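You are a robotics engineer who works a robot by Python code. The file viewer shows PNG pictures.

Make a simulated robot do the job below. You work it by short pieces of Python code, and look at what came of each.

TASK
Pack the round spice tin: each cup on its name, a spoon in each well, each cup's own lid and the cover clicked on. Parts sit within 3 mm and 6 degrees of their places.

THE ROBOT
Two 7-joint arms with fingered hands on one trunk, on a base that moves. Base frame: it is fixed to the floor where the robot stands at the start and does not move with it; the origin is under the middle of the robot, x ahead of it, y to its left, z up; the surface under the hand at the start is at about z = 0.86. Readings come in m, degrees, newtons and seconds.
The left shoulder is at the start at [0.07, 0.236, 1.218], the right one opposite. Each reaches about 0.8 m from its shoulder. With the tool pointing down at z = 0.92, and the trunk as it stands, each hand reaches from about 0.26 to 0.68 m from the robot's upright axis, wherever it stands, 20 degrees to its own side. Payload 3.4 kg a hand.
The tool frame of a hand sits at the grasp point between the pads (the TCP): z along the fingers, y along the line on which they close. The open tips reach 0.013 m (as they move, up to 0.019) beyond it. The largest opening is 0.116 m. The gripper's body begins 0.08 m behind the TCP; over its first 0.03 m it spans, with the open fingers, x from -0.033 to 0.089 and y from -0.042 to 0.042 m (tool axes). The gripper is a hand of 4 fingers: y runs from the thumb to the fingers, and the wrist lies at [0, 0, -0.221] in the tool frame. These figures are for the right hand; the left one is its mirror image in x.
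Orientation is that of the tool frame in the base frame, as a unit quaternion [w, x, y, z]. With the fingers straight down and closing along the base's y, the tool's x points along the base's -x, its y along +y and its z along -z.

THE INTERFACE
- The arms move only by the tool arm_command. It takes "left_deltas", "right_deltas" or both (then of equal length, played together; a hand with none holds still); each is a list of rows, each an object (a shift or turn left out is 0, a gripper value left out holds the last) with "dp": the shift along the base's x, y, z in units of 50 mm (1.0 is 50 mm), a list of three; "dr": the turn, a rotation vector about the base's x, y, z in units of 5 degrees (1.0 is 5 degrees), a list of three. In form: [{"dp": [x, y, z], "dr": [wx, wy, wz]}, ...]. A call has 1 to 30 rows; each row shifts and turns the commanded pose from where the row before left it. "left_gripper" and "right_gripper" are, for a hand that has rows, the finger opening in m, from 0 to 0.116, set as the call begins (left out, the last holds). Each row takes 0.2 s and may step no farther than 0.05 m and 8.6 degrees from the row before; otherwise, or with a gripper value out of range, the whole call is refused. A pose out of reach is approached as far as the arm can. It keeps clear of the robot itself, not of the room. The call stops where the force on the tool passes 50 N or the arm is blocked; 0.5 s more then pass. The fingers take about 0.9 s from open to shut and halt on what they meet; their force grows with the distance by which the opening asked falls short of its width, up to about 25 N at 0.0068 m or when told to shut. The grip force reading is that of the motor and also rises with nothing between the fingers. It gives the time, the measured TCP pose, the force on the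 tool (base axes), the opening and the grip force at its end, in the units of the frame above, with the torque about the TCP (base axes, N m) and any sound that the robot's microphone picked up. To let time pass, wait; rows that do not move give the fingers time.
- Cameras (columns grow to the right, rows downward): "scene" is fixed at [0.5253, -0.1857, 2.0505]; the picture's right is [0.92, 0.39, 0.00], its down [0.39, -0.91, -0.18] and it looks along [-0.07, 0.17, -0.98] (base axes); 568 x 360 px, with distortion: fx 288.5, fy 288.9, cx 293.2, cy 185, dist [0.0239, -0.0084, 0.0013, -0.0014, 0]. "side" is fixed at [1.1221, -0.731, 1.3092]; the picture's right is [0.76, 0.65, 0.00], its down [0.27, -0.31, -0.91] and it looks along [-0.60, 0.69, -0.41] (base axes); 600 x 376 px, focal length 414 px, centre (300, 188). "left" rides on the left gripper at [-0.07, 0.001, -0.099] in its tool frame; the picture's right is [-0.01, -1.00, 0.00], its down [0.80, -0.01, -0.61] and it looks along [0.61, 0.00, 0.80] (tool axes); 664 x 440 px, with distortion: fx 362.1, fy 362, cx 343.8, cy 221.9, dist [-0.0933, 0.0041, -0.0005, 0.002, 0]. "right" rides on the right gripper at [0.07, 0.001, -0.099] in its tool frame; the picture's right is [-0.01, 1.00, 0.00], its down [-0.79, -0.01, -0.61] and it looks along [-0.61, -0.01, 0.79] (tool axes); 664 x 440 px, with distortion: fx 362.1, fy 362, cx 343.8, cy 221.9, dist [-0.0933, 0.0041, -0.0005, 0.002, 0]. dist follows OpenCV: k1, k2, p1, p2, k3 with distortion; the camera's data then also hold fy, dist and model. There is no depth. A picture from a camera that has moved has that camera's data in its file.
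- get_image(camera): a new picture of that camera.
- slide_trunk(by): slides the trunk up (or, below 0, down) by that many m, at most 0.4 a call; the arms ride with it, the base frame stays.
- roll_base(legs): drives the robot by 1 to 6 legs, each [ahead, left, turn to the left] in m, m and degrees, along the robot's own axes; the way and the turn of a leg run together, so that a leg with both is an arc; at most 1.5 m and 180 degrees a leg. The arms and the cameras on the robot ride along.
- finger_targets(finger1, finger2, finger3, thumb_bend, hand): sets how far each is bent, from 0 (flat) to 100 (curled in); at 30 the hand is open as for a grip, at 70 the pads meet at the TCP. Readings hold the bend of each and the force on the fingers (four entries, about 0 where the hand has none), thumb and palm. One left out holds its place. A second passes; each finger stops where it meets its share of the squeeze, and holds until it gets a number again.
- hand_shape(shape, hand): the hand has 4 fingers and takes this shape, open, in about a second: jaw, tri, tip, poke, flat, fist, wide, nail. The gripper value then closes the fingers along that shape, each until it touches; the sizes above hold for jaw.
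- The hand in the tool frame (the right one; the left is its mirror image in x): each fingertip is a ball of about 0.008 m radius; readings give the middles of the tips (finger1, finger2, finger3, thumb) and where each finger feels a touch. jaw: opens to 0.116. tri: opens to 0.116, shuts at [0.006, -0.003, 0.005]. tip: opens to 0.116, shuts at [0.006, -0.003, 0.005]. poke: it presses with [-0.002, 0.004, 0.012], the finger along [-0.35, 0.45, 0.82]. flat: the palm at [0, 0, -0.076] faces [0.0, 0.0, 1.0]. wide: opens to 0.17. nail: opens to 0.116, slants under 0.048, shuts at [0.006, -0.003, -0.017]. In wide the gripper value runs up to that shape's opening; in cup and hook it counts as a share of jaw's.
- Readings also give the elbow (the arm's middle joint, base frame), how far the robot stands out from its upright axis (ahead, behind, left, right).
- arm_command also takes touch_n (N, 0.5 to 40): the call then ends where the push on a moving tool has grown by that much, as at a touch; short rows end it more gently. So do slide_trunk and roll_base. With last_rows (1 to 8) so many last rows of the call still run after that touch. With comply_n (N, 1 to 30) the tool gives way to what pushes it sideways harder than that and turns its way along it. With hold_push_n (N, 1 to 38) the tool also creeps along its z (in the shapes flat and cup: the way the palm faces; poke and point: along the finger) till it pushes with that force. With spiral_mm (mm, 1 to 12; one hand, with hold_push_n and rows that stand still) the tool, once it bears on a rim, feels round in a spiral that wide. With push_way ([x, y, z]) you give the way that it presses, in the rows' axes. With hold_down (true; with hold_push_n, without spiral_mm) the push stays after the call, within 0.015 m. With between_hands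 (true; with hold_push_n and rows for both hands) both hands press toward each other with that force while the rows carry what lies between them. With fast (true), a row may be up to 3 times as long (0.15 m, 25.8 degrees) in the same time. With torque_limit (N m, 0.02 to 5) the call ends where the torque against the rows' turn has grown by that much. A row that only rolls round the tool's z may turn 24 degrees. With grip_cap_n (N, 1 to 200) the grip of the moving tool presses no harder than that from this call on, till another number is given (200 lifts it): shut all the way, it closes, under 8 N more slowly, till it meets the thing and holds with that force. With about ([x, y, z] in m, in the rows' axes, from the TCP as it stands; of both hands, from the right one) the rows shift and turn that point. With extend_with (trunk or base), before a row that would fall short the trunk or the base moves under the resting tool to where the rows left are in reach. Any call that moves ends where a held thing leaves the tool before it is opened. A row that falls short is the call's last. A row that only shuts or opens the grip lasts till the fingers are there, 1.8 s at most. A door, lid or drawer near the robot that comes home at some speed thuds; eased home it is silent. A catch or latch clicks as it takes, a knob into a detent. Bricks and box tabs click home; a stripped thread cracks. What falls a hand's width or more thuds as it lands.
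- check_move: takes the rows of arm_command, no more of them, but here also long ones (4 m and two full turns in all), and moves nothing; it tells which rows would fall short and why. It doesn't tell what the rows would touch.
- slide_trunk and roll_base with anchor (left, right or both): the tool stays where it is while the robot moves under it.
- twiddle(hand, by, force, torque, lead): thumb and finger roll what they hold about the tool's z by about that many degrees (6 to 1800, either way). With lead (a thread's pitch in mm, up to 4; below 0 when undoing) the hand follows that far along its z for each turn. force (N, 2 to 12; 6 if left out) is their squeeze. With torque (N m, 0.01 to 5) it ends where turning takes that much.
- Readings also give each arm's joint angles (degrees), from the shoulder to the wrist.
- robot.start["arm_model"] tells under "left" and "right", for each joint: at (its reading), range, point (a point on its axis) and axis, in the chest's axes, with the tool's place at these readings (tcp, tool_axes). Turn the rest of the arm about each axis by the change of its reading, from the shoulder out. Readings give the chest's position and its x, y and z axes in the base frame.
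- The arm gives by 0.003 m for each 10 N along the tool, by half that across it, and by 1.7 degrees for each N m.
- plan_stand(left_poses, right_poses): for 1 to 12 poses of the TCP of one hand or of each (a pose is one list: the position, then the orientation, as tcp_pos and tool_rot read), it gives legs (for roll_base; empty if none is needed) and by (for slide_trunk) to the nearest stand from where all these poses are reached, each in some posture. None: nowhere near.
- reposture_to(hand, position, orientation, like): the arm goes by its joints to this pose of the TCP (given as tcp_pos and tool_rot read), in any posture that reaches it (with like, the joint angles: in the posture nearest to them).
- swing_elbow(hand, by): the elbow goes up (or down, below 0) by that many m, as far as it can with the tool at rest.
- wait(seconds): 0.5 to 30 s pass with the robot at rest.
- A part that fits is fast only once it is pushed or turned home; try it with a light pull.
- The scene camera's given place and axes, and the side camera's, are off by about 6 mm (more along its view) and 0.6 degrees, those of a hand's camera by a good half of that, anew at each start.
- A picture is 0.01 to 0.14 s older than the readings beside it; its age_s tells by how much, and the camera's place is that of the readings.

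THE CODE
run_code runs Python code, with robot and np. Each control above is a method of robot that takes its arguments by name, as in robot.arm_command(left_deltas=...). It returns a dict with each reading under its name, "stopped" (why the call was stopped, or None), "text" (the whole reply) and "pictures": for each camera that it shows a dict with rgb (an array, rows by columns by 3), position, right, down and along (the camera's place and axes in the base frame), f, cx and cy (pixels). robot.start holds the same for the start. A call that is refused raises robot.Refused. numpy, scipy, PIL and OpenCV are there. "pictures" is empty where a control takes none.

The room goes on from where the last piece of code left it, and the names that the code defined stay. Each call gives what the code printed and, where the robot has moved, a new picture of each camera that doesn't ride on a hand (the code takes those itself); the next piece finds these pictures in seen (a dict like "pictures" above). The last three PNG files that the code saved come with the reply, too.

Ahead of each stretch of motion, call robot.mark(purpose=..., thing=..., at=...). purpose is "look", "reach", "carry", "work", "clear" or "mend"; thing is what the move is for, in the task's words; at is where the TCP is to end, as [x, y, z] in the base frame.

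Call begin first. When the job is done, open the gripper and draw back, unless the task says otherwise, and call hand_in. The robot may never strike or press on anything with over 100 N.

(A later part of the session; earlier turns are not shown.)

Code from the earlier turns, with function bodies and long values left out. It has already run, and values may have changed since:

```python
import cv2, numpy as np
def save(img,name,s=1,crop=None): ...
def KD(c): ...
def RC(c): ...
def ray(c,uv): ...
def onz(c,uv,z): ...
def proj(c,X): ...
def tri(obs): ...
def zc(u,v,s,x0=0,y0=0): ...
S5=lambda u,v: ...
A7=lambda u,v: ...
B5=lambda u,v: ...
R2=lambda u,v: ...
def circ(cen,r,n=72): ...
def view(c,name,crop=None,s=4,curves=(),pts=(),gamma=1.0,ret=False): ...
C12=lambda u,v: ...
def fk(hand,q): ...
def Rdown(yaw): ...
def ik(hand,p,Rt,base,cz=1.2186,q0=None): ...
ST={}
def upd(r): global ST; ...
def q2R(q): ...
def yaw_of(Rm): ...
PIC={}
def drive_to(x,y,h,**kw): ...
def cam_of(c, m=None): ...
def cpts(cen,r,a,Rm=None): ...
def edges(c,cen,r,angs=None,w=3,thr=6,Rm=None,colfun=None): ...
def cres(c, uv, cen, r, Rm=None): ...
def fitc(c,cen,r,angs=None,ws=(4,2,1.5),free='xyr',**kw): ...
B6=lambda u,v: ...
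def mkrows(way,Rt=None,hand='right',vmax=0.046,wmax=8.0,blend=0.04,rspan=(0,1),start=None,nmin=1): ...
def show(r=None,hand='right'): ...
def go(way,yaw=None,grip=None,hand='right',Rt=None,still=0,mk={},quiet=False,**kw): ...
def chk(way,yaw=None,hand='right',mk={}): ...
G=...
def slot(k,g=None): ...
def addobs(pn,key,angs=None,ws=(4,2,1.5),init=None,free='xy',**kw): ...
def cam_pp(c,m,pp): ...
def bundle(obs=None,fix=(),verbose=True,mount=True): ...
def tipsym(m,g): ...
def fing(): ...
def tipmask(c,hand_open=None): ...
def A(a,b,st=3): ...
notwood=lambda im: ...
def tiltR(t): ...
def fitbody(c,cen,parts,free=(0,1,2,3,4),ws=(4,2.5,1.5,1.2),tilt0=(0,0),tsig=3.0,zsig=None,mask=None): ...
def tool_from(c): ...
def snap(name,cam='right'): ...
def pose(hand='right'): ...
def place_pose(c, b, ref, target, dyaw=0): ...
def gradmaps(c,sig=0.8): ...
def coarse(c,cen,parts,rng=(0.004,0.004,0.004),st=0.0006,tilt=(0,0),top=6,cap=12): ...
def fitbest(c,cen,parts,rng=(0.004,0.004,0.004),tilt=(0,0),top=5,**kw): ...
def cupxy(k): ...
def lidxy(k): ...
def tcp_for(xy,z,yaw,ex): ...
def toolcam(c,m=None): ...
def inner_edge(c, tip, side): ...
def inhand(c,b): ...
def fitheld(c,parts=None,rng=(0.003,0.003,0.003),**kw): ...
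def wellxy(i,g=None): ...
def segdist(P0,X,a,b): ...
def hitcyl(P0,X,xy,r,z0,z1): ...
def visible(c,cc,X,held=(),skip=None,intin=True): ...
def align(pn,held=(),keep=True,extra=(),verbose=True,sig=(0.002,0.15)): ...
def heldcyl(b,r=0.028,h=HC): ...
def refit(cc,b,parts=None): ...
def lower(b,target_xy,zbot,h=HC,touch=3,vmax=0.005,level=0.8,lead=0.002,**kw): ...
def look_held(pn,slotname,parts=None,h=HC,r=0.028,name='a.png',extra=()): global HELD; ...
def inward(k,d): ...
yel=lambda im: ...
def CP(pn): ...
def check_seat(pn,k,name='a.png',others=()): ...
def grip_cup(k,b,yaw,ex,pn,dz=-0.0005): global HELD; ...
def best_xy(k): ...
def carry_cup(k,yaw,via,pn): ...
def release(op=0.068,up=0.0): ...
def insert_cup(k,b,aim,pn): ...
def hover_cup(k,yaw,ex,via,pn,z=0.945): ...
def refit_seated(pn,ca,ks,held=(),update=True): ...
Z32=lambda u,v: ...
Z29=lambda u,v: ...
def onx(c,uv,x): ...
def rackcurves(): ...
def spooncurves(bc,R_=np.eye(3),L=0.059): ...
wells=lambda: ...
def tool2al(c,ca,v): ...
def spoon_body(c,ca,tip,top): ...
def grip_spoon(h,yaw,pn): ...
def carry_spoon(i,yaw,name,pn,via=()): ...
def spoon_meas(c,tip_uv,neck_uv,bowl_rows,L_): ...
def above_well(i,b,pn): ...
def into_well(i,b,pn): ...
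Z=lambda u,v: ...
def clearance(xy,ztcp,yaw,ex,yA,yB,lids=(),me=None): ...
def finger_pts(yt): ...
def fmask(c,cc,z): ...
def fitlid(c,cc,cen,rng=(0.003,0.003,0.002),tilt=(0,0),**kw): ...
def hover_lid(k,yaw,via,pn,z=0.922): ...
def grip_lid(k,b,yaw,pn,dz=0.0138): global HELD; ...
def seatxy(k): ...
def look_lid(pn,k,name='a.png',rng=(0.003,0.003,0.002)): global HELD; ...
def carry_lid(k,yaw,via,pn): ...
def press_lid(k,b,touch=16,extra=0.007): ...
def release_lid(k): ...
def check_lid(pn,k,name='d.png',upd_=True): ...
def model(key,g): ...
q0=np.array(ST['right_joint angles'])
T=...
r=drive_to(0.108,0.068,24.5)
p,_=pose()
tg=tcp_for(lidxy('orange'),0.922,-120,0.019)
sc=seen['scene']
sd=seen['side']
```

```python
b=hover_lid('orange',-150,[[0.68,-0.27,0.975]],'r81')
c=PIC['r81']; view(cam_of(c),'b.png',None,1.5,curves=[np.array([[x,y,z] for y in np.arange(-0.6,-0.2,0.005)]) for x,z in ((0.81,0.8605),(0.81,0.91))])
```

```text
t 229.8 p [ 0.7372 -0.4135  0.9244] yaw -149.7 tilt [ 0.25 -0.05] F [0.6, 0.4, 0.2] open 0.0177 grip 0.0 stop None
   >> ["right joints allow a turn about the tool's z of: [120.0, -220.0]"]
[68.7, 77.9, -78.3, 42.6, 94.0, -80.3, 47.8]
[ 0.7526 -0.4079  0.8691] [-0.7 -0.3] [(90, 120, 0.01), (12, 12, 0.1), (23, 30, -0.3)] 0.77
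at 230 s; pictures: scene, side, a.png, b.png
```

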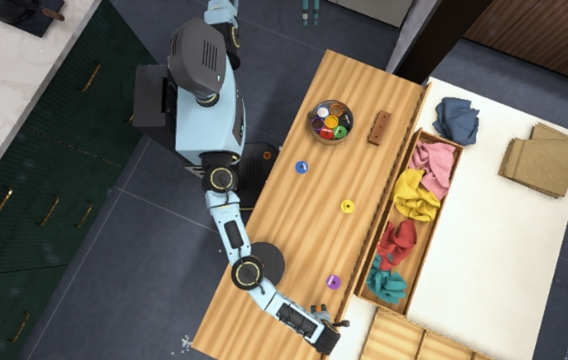

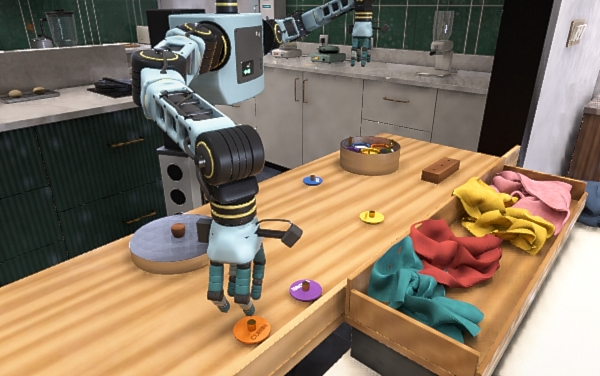

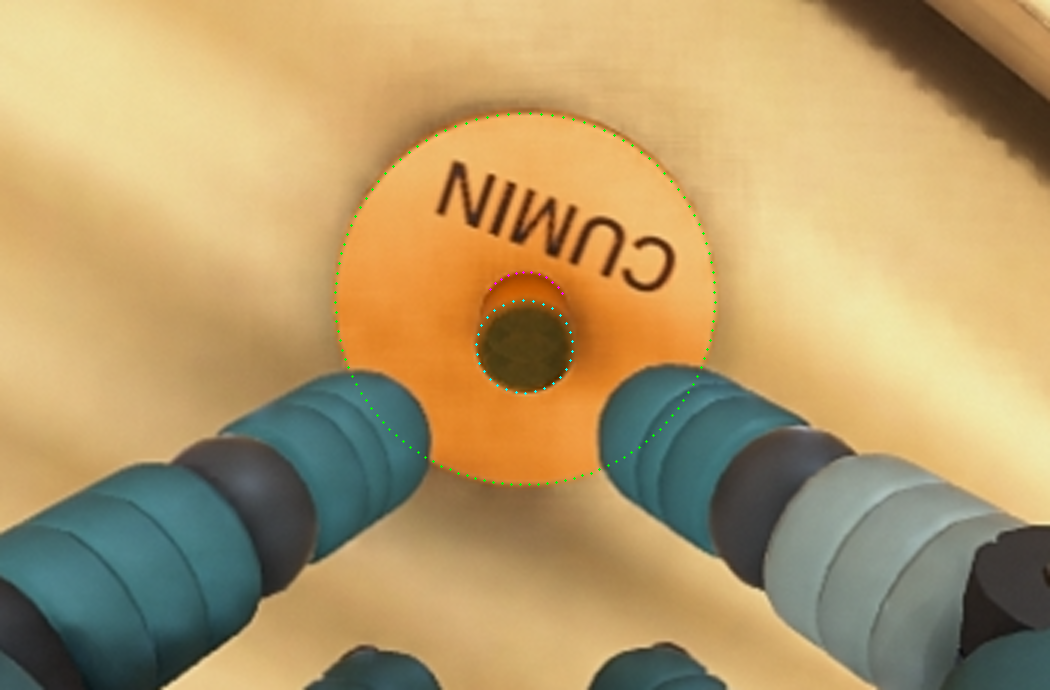

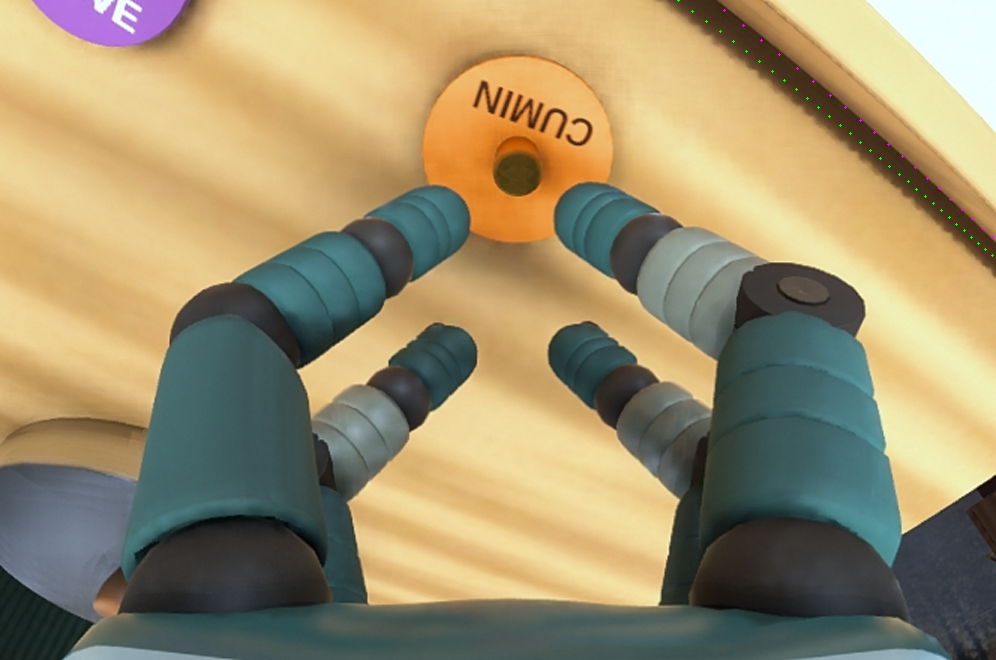

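```python
b=grip_lid('orange',b,-150,'r82',dz=0.015)
```

```text
t 231.1 p [ 0.736  -0.414   0.8817] yaw -150.2 tilt [-0.22 -0.06] F [0.3, 0.0, 1.5] open 0.026 grip 0.0 stop None
   >> ["right joints allow a turn about the tool's z of: [120.0, -210.0]"]
in tool [18.6  0.1 14.6] [(89, 120, 0.0), (12, 12, 0.05), (17, 30, -0.15)]
t 232.6 p [ 0.7352 -0.416   0.8829] yaw -150.2 tilt [-0.36  0.02] F [-0.2, 1.0, -0.2] open 0.0084 grip 14.8 stop None
tips [[0.019, 0.012, 0.004], [-0.0184, 0.0068, 0.0053], [-0.0191, -0.0049, 0.0038], [0.0184, -0.0146, 0.0037]] bend [68.0, 71.0, 71.0, 65.0] ff [4.0, 0.1, 0.0, 0.1, 3.8, 0.0] [('right_touch', [[0.0191, 0.0063, 0.0052], None, None, [0.0178, -0.008, 0.0034]])]
held [18.3 -0.9 14.4] [0.4 1.1] [(87, 120, 0.01), (11, 12, -0.09), (14, 30, -0.14)]
at 233 s; pictures: scene, side, b.png, c.png
```

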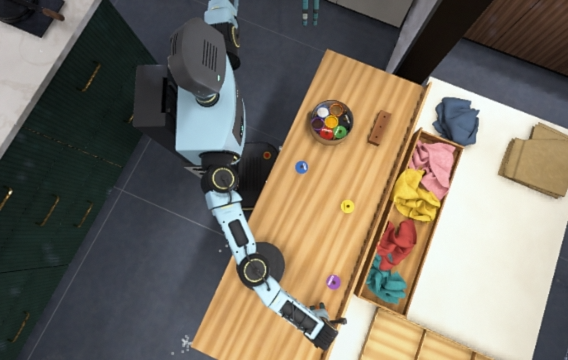

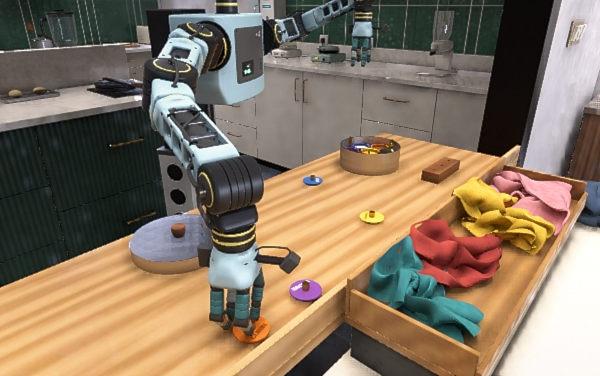

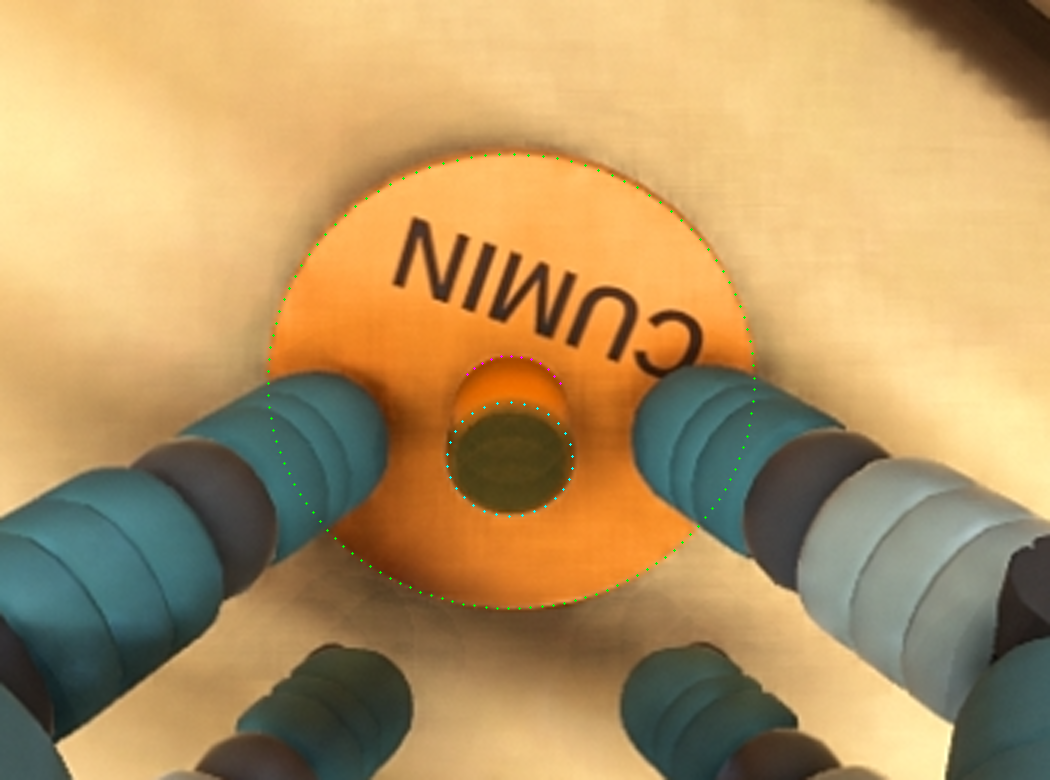

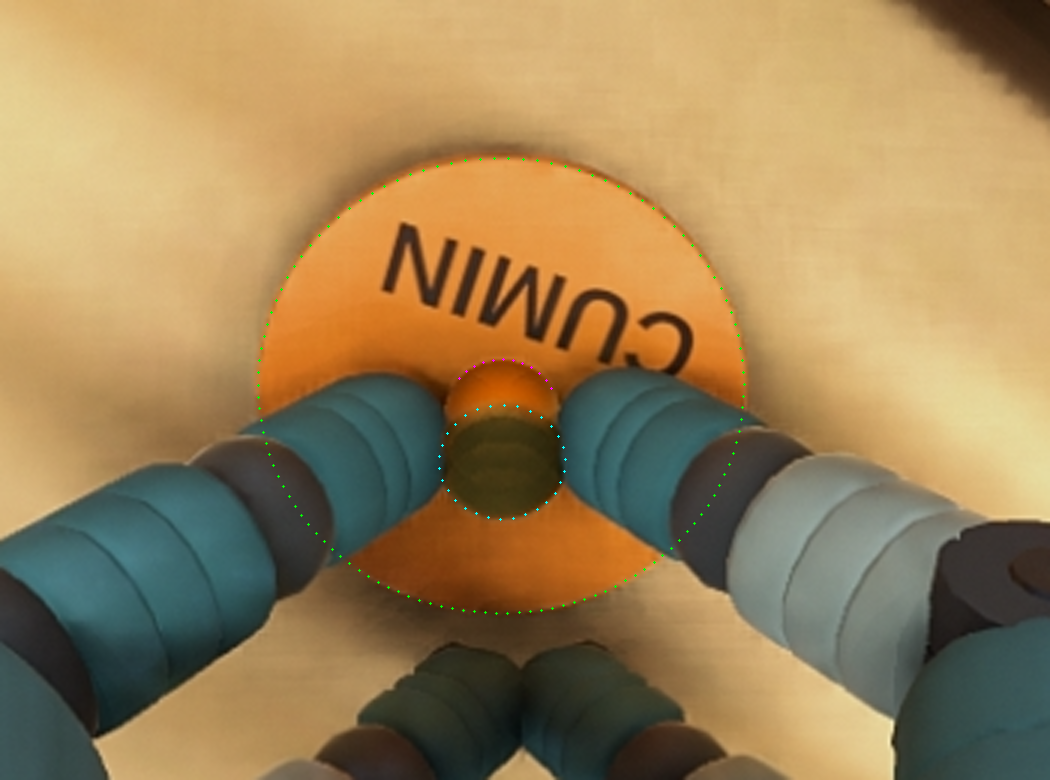

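```python
k='orange'
b,ca=carry_lid(k,-119,[[0.499,0.338,0.977]],'r83'); print(ST['right_joint angles'])
```

```text
t 238.7 p [0.4913 0.3666 0.9607] yaw -118.9 tilt [-0.02  0.26] F [-0.2, 0.3, -0.5] open 0.0084 grip 14.9 stop None
   >> ["right joints allow a turn about the tool's z of: [50.0, -290.0]"]
tips [[0.0198, 0.0099, 0.0046], [-0.0189, 0.0065, 0.0041], [-0.0191, -0.0049, 0.0038], [0.0175, -0.0127, 0.0041]] bend [69.0, 71.0, 72.0, 65.0] ff [13.2, 0.0, 0.0, 0.0, 13.2, 0.0] [('right_touch', [[0.0186, 0.005, 0.0044], None, None, [0.0182, -0.008, 0.0042]])]
r83 align mm [-0.5  -1.22  1.22] deg [-0.1   0.14 -0.  ] [('tin', 136, 136, -0.01), ('yellow', 9, 10, -0.09), ('purple', 25, 26, -0.11), ('blue', 11, 11, 0.1), ('orange', 17, 18, -0.16), ('black', 44, 71, 0.18), ('green', 29, 30, 0.04), ('red', 9, 9, -0.11)]
lid top [0.4985 0.3833 0.9496] tilt [0.1 1.4] [(86, 120, -0.02), (3, 12, -0.75), (14, 30, 0.1)] err mm [-1.15  0.59] over rim 43.7 in tool [19.3 -1.1 13. ]
[81.0, -10.0, -84.1, 58.8, 78.4, -91.4, 121.4]
at 239 s; pictures: scene, side, a.png
```

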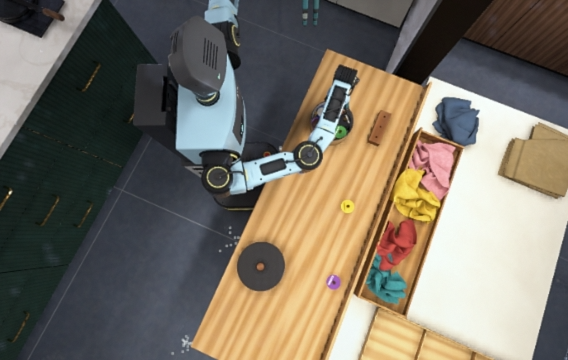

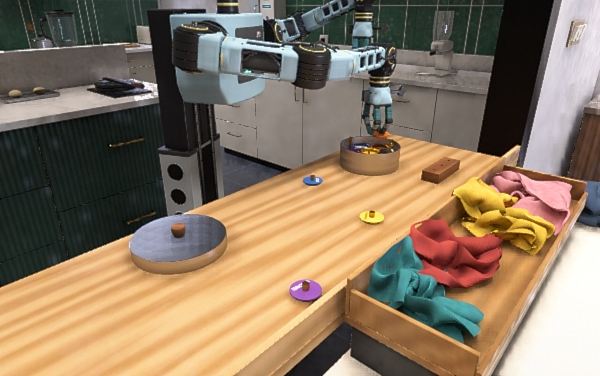

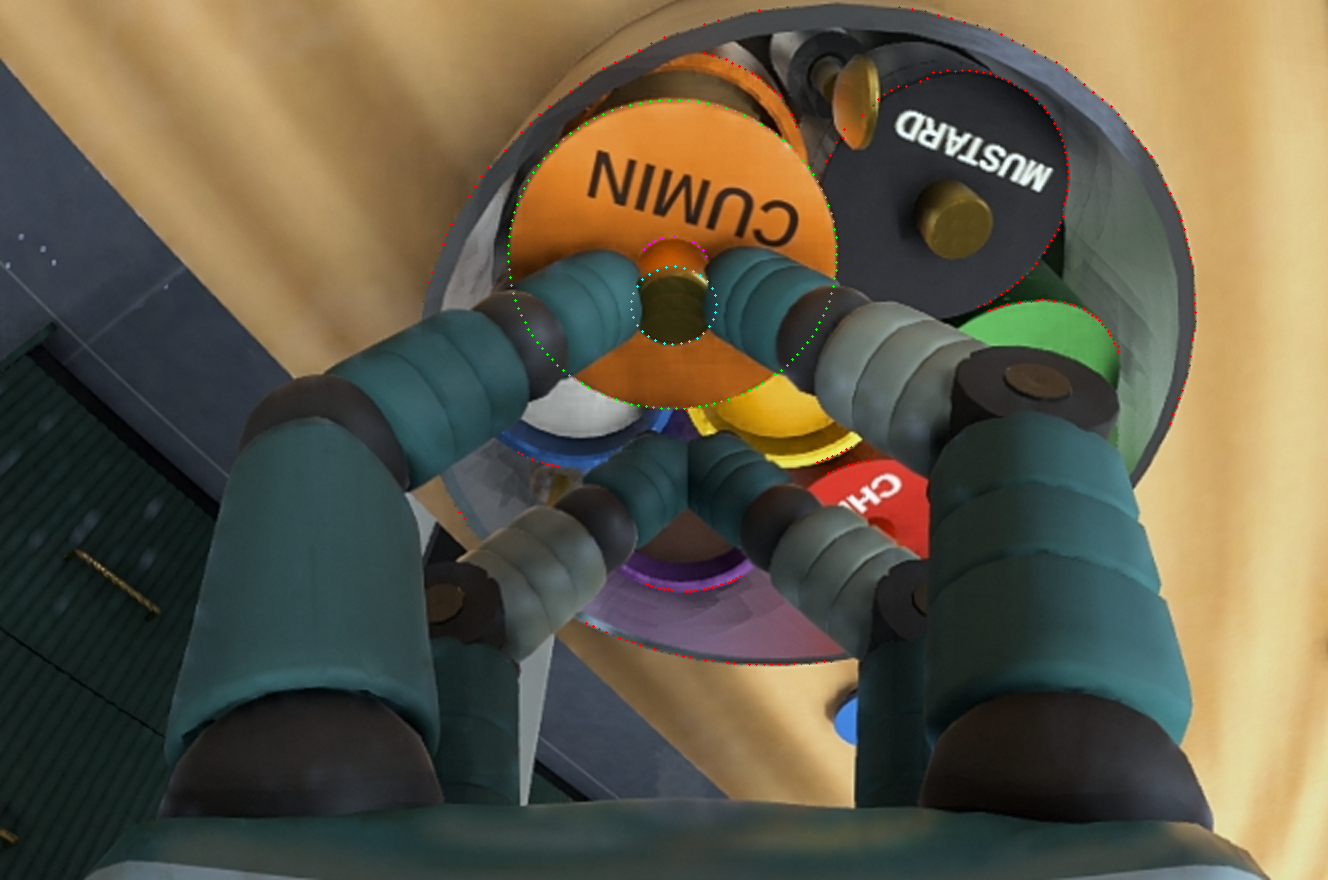

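```python
u=(slot(k)-slot('yellow'))/G['pitch']
r=lower(b,seatxy(k)-0.0008*u,G['zseat']+0.0118,h=0,touch=2.5,level=1.8,lead=0.002); b,ca=look_lid('r84',k,name='b.png')
```

```text
shift [  1.1  -1.4 -31.9] tilt 1.43
t 241.0 p [0.4952 0.3668 0.9286] yaw -118.9 tilt [0.04 0.16] F [0.5, -0.1, -0.4] open 0.0084 grip 14.6 stop None
   >> ["right joints allow a turn about the tool's z of: [50.0, -290.0]"]
r84 align mm [-0.36 -0.96  0.54] deg [-0.08  0.05  0.08] [('tin', 132, 134, -0.05), ('yellow', 7, 7, -0.27), ('purple', 58, 59, -0.01), ('blue', 7, 7, 0.06), ('black', 45, 58, -0.01), ('green', 10, 14, 0.38), ('red', 23, 24, 0.44)]
lid top [0.5005 0.3815 0.9163] tilt [0.3 1.6] [(77, 120, 0.02), (10, 12, -0.08), (10, 30, -0.15)] err mm [ 0.88 -1.28] over rim 10.4 in tool [18.7 -1.1 13.8]
at 241 s; pictures: scene, side, b.png
```

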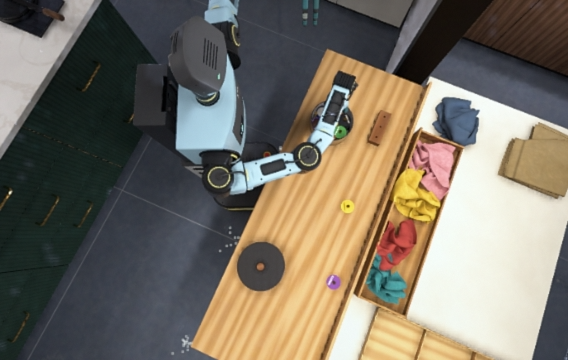

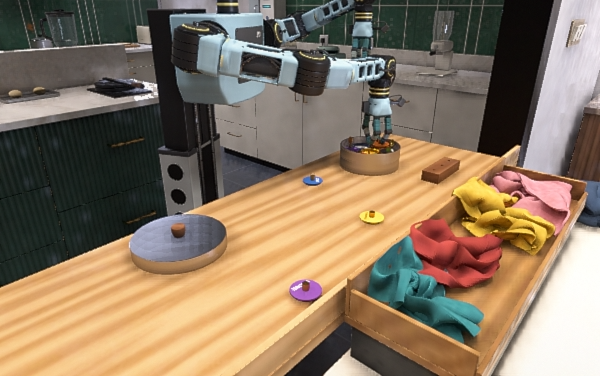

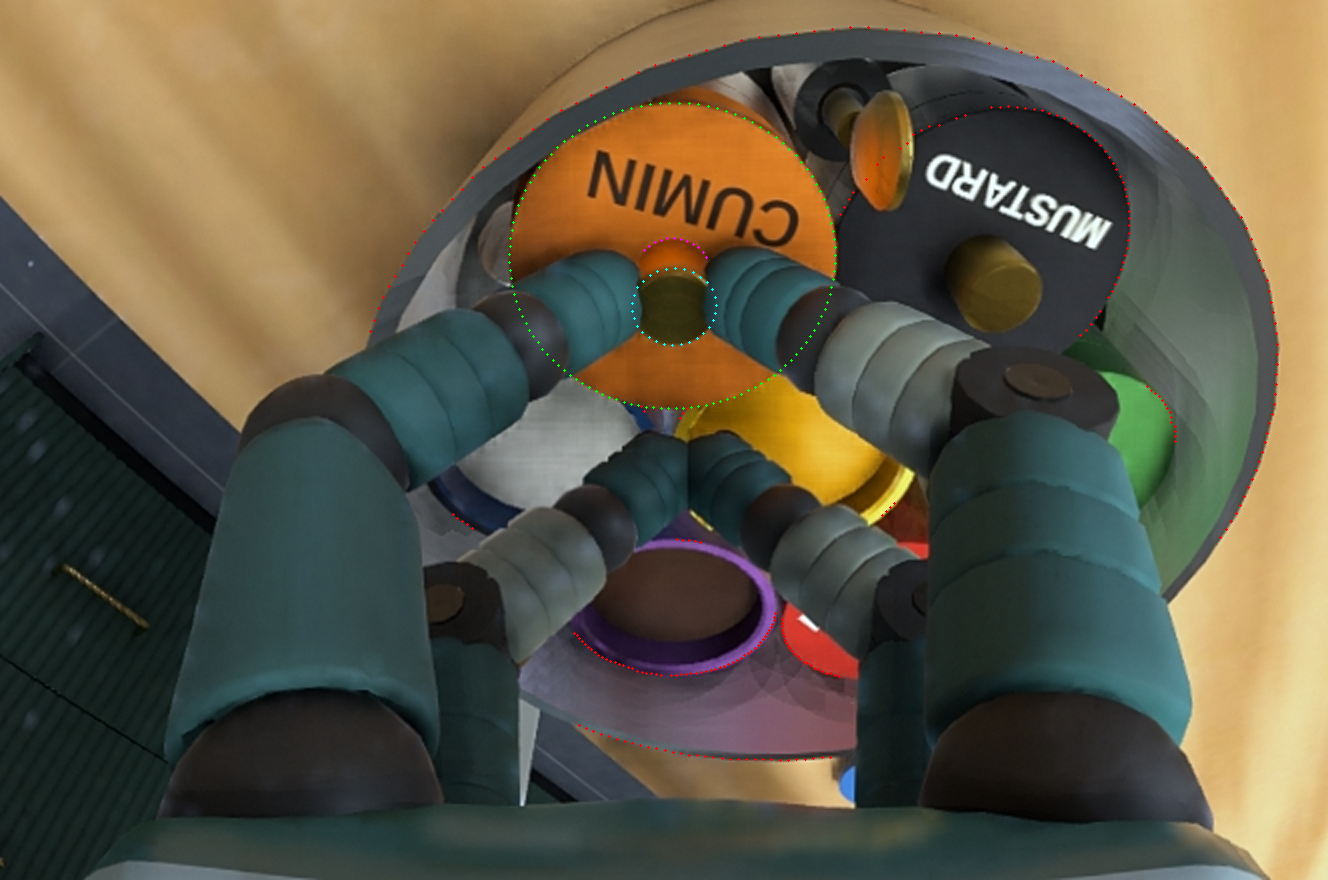

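```python
r=press_lid(k,b); print(r.get('heard'))
b,ca=look_lid('r85',k,name='b.png')
```

```text
t 242.8 p [0.4924 0.3669 0.9195] yaw -119.1 tilt [0.38 0.49] F [0.2, 0.5, 14.1] open 0.0084 grip 15.0 stop None
   >> ["right joints allow a turn about the tool's z of: [50.0, -290.0]", 'heard: snap']
[0.19, -0.15, -0.03]
tips [[0.0198, 0.0099, 0.0046], [-0.0189, 0.0065, 0.0041], [-0.0191, -0.0049, 0.0038], [0.0175, -0.0127, 0.0041]] bend [69.0, 71.0, 72.0, 65.0] ff [22.1, 0.0, 0.1, 0.0, 20.9, 0.0] [('right_touch', [[0.0179, 0.0064, 0.0066], None, None, [0.0174, -0.0105, 0.0057]])]
snap
r85 align mm [-0.87 -0.41  0.29] deg [-0.01  0.01  0.07] [('tin', 118, 121, -0.07), ('yellow', 11, 11, 0.3), ('purple', 80, 81, -0.01), ('blue', 3, 5, 0.22), ('black', 44, 58, -0.15), ('green', 11, 18, 0.41), ('red', 27, 27, 0.39)]
lid top [0.4995 0.3831 0.9089] tilt [-0.6  0.1] [(59, 120, 0.0), (10, 12, -0.2), (12, 30, 0.0)] err mm [-0.13  0.31] over rim 3.0 in tool [18.8 -1.2 13.3]
at 243 s; pictures: scene, side, b.png
```

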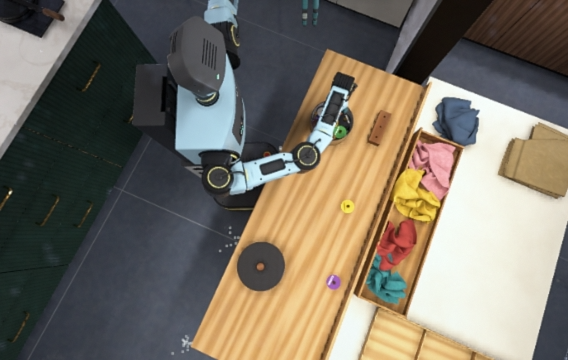

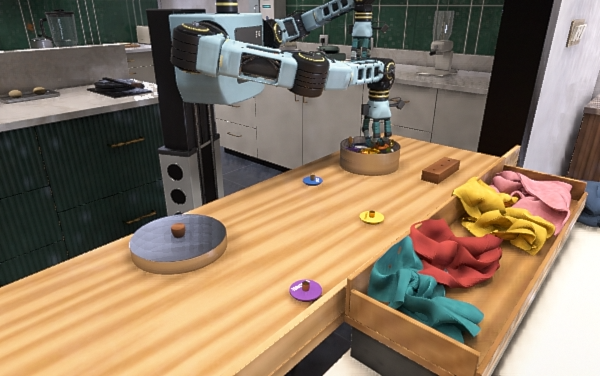

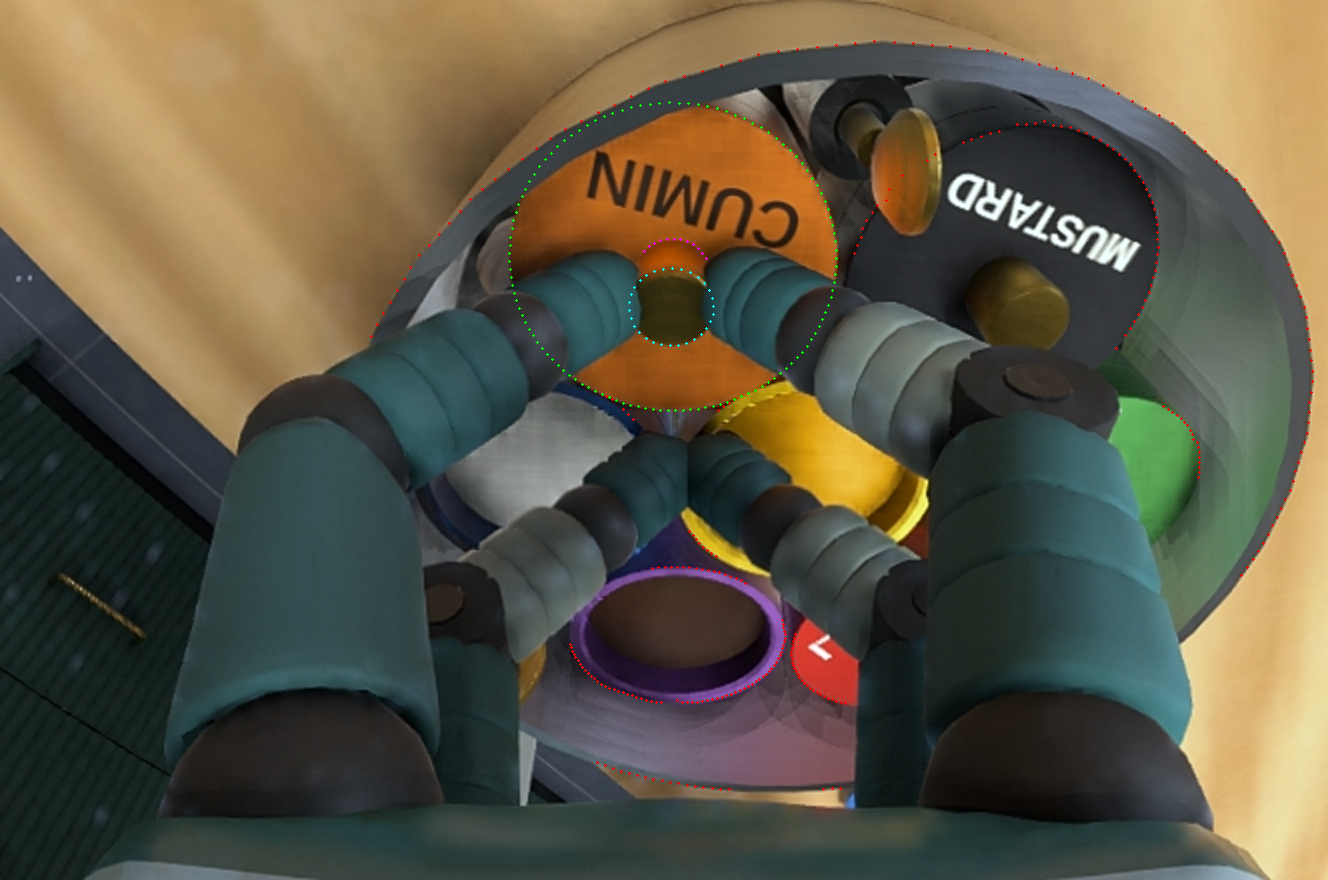

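```python
release_lid('orange'); check_lid('r86','orange')
b=hover_lid('purple',-145,[[0.68,-0.13,0.975]],'r87')
```

```text
t 243.8 p [0.4925 0.367  0.9197] yaw -119.1 tilt [0.02 0.41] F [-0.3, 1.4, 2.6] open 0.0155 grip 0.0 stop None
   >> ["right joints allow a turn about the tool's z of: [50.0, -290.0]"]
orange lid at [0.4995 0.383  0.9088] off mm [-0.7  1.4] over rim 2.9 tilt [-0.6  0.2] [(60, 120, 0.0), (11, 12, -0.22), (20, 30, 0.11)]
t 249.2 p [ 0.7346 -0.2931  0.9229] yaw -144.7 tilt [-0.22 -0.07] F [-0.3, 1.0, -0.4] open 0.0196 grip 0.0 stop None
   >> ["right joints allow a turn about the tool's z of: [100.0, -240.0]"]
[64.6, 80.6, -73.5, 69.8, 89.2, -80.7, 67.7]
[ 0.7532 -0.2814  0.8688] [-0.2  0.2] [(94, 120, -0.0), (12, 12, 0.05), (23, 30, -0.02)] 0.80
at 249 s; pictures: scene, side, d.png, a.png
```

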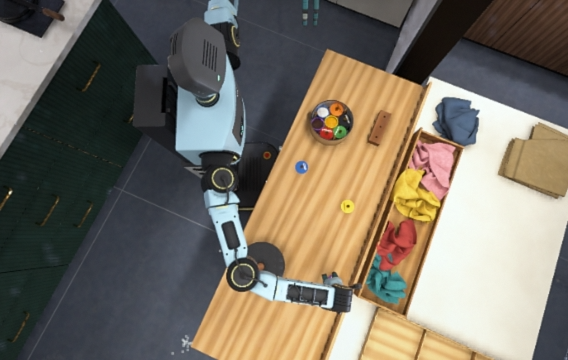

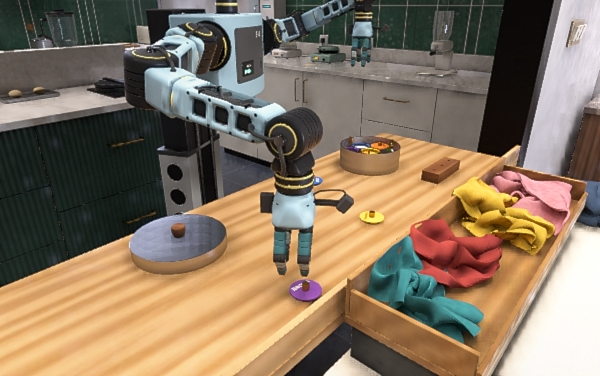

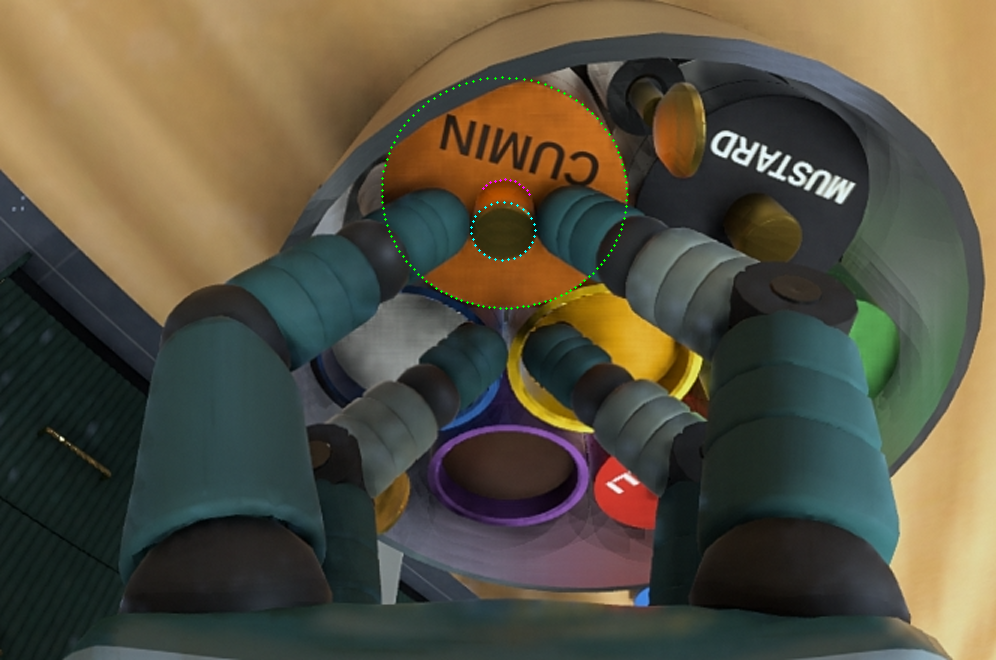

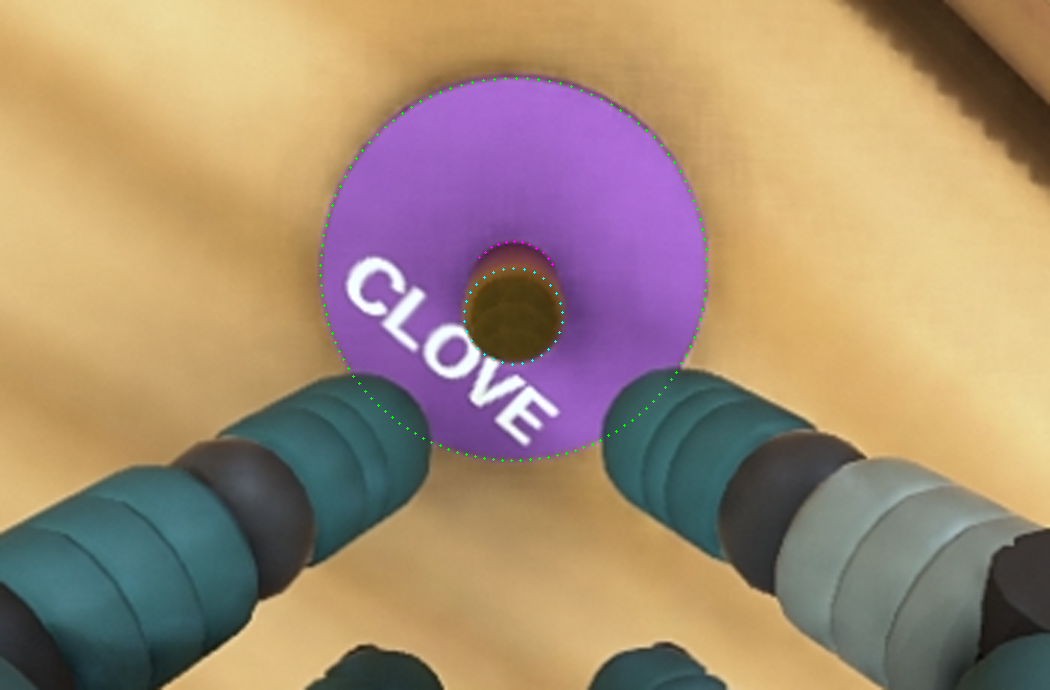

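```python
k='purple'; b=grip_lid(k,b,-145,'r88',dz=0.015)
```

```text
t 250.1 p [ 0.7358 -0.2929  0.8829] yaw -144.8 tilt [-0.25  0.04] F [0.2, -0.3, 1.6] open 0.0272 grip 0.0 stop None
   >> ["right joints allow a turn about the tool's z of: [100.0, -240.0]"]
in tool [19.6  0.6 13.8] [(88, 120, 0.01), (12, 12, 0.1), (18, 30, -0.0)]
t 251.6 p [ 0.7385 -0.2915  0.883 ] yaw -145.3 tilt [-0.25  0.04] F [0.0, 1.2, -0.4] open 0.0054 grip 14.9 stop None
tips [[0.0187, 0.0149, 0.004], [-0.0189, 0.0061, 0.0052], [-0.0187, -0.0058, 0.005], [0.0184, -0.012, 0.0035]] bend [66.0, 71.0, 71.0, 67.0] ff [4.5, 0.0, 0.1, 0.0, 4.6, 0.0] [('right_touch', [[0.0191, 0.0089, 0.0053], None, None, [0.0192, -0.0045, 0.0033]])]
held [18.8  2.2 13.9] [ 0.4 -0.2] [(85, 120, -0.0), (12, 12, 0.03), (7, 30, -0.62)]
at 252 s; pictures: scene, side, b.png, c.png
```

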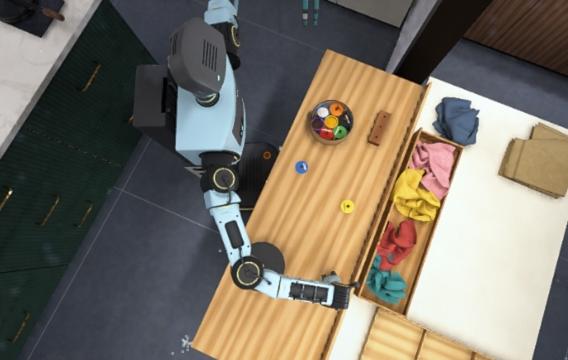

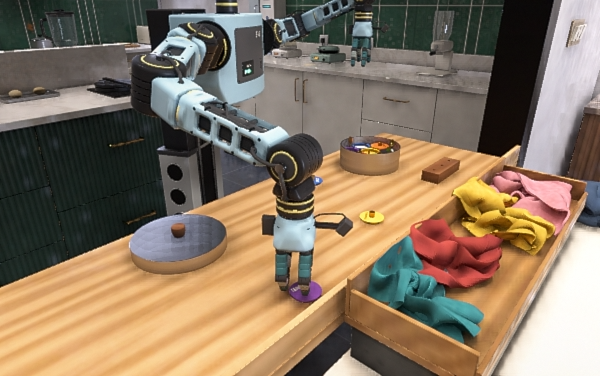

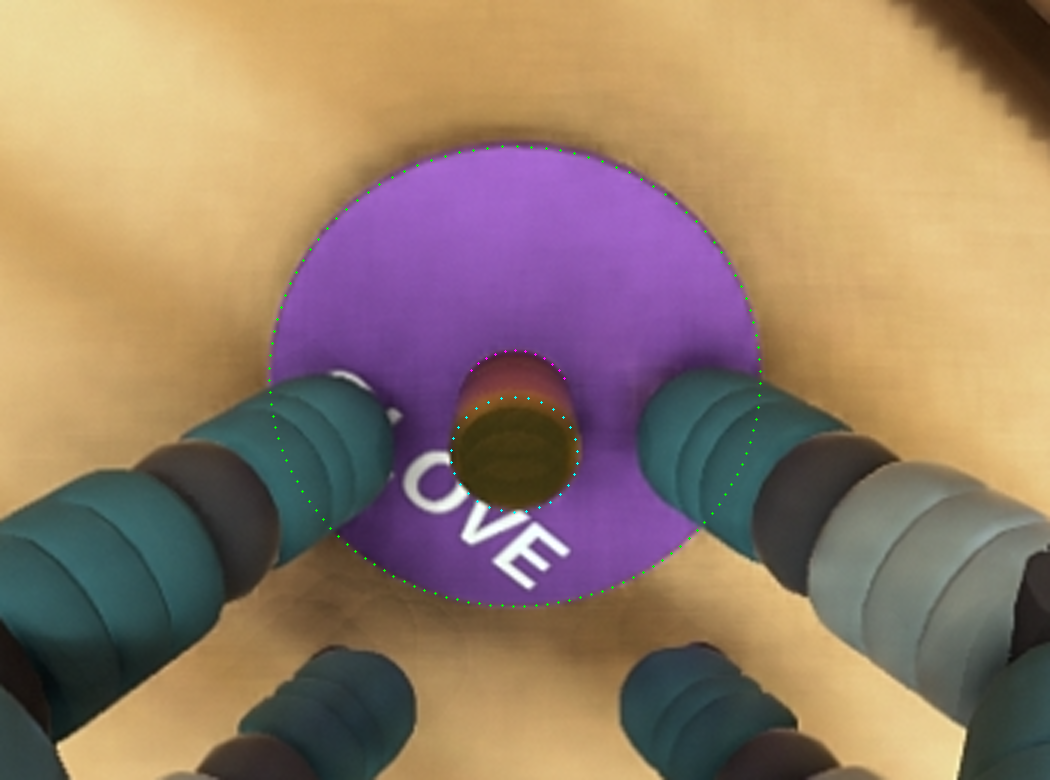

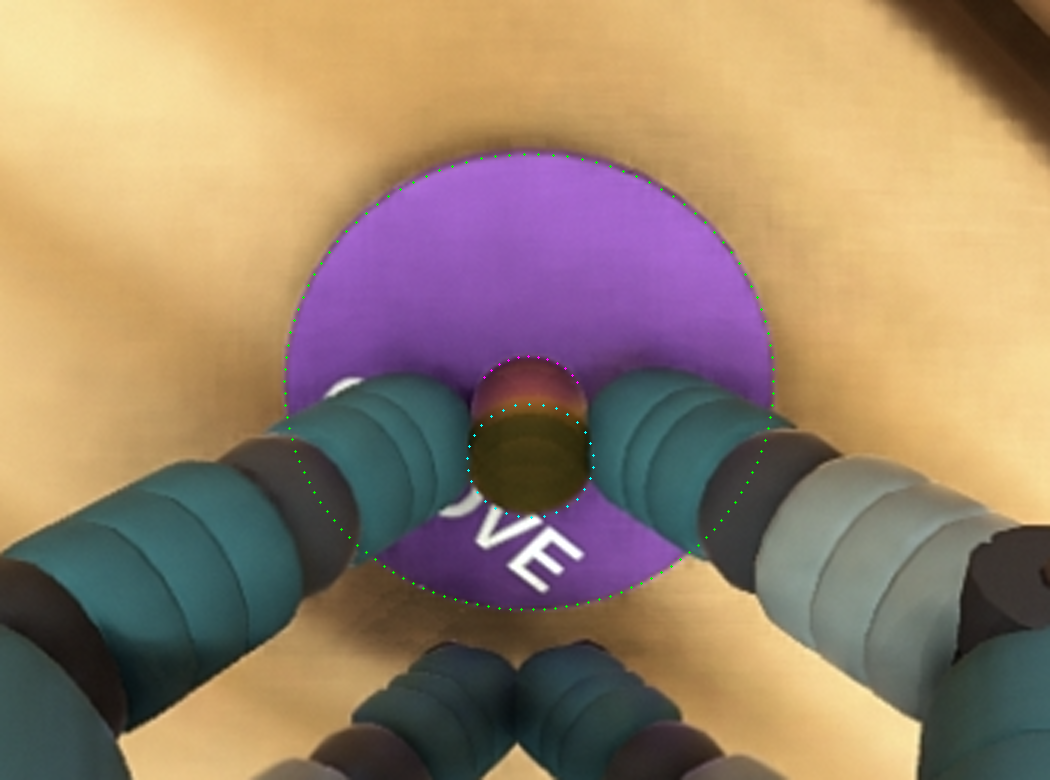

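```python
b,ca=carry_lid(k,1,[[0.478,0.27,0.977]],'r89'); print(ST['right_joint angles'])
```

```text
t 258.0 p [0.4683 0.2901 0.9615] yaw 1.1 tilt [0.11 0.23] F [0.9, -0.1, -0.6] open 0.0064 grip 15.8 stop None
   >> ["right joints allow a turn about the tool's z of: [170.0, -180.0]"]
tips [[0.0189, 0.0143, 0.0042], [-0.0188, 0.0047, 0.0034], [-0.0183, -0.0058, 0.0034], [0.0174, -0.0101, 0.0034]] bend [66.0, 72.0, 71.0, 68.0] ff [13.6, 0.0, 0.0, 0.0, 13.6, 0.0] [('right_touch', [[0.0181, 0.0095, 0.004], None, None, [0.0182, -0.0038, 0.0024]])]
r89 align mm [0.4  0.07 0.21] deg [ 0.01 -0.    0.01] [('tin', 134, 134, -0.09), ('yellow', 14, 14, -0.0), ('purple', 14, 17, -0.15), ('blue', 75, 76, 0.08), ('orange', 41, 41, 0.1), ('black', 10, 10, 0.25), ('green', 18, 18, 0.53), ('red', 9, 9, 0.59)]
lid top [0.4488 0.292  0.9497] tilt [-0.4 -0.7] [(67, 120, -0.03), (1, 12, -1.01), (14, 30, 0.18)] err mm [-0.29 -1.46] over rim 43.8 in tool [19.6  2.5 12.9]
[77.2, 7.0, -82.2, 88.7, 76.8, -95.5, 13.2]
at 258 s; pictures: scene, side, a.png
```

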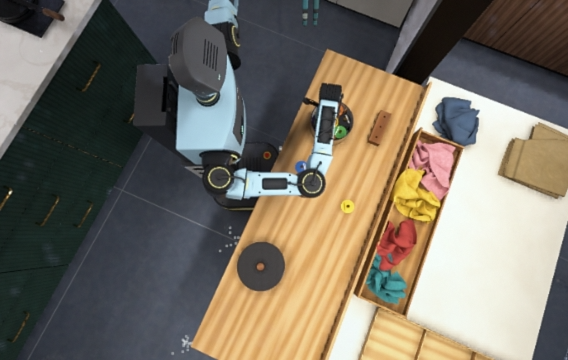

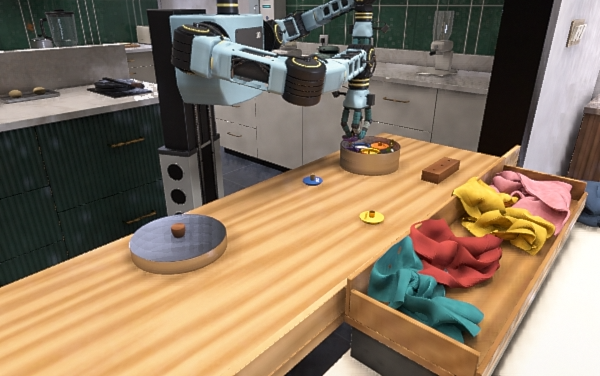

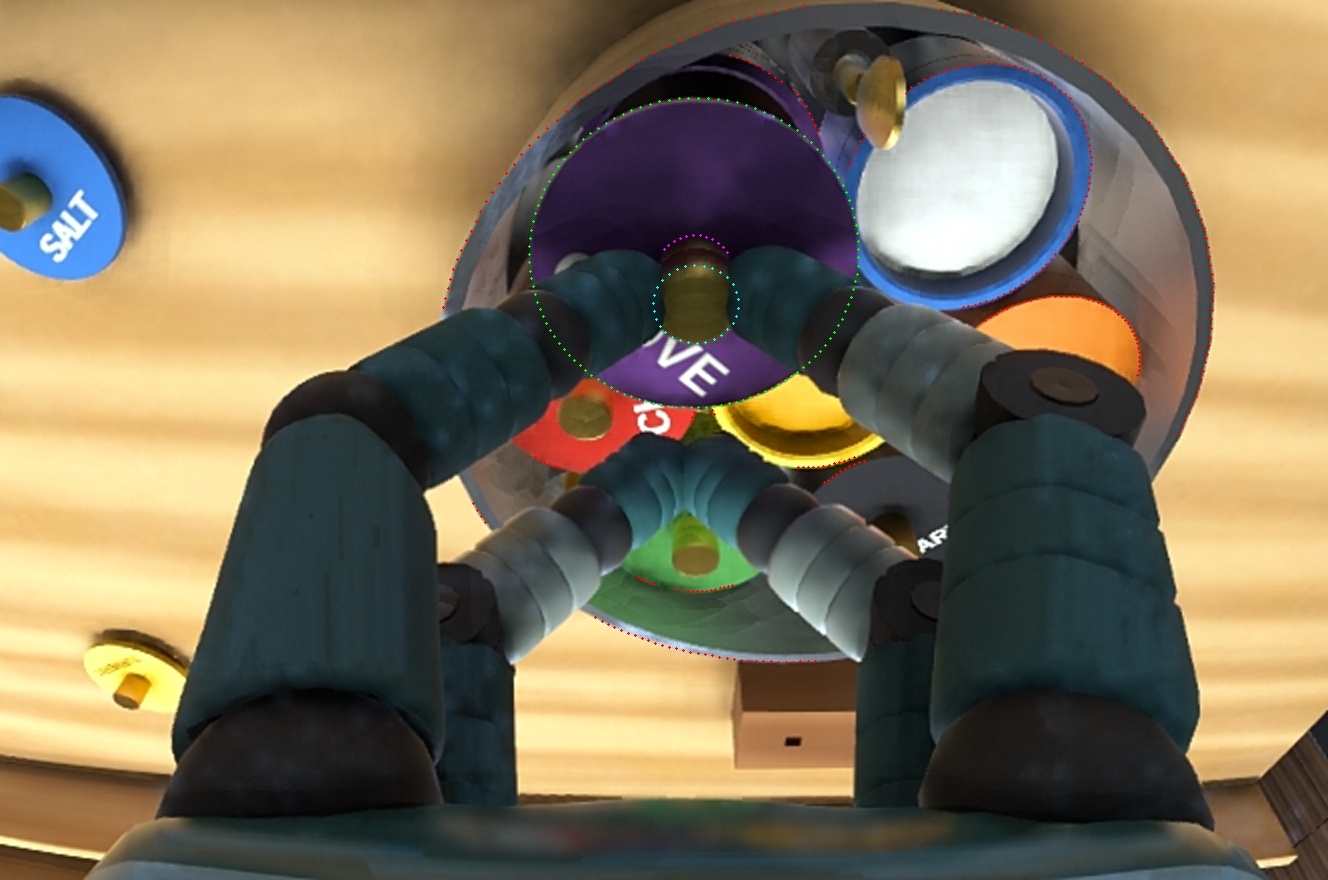

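```python
u=(slot(k)-slot('yellow'))/G['pitch']
r=lower(b,seatxy(k)-0.0008*u,G['zseat']+0.0122,h=0,touch=2.5,level=1.8,lead=0.002); b,ca=look_lid('r90',k,name='b.png')
```

```text
shift [  1.    1.8 -31.6] tilt 0.81
t 260.2 p [0.4702 0.2943 0.9285] yaw 1.1 tilt [0.11 0.23] F [-0.1, 0.2, -0.4] open 0.0064 grip 15.3 stop None
   >> ["right joints allow a turn about the tool's z of: [170.0, -180.0]"]
r90 align mm [0.35 0.57 0.99] deg [ 0.02 -0.05  0.09] [('tin', 142, 147, -0.25), ('yellow', 7, 7, -0.12), ('purple', 12, 12, -0.02), ('blue', 64, 73, 0.09), ('orange', 34, 34, 0.06), ('green', 48, 51, 0.27), ('red', 5, 8, 0.42)]
lid top [0.4507 0.2946 0.917 ] tilt [-0.9 -0.4] [(73, 120, 0.02), (10, 12, -0.37), (3, 30, 0.33)] err mm [1.67 1.12] over rim 11.1 in tool [19.   2.4 13.4]
at 260 s; pictures: scene, side, b.png
```

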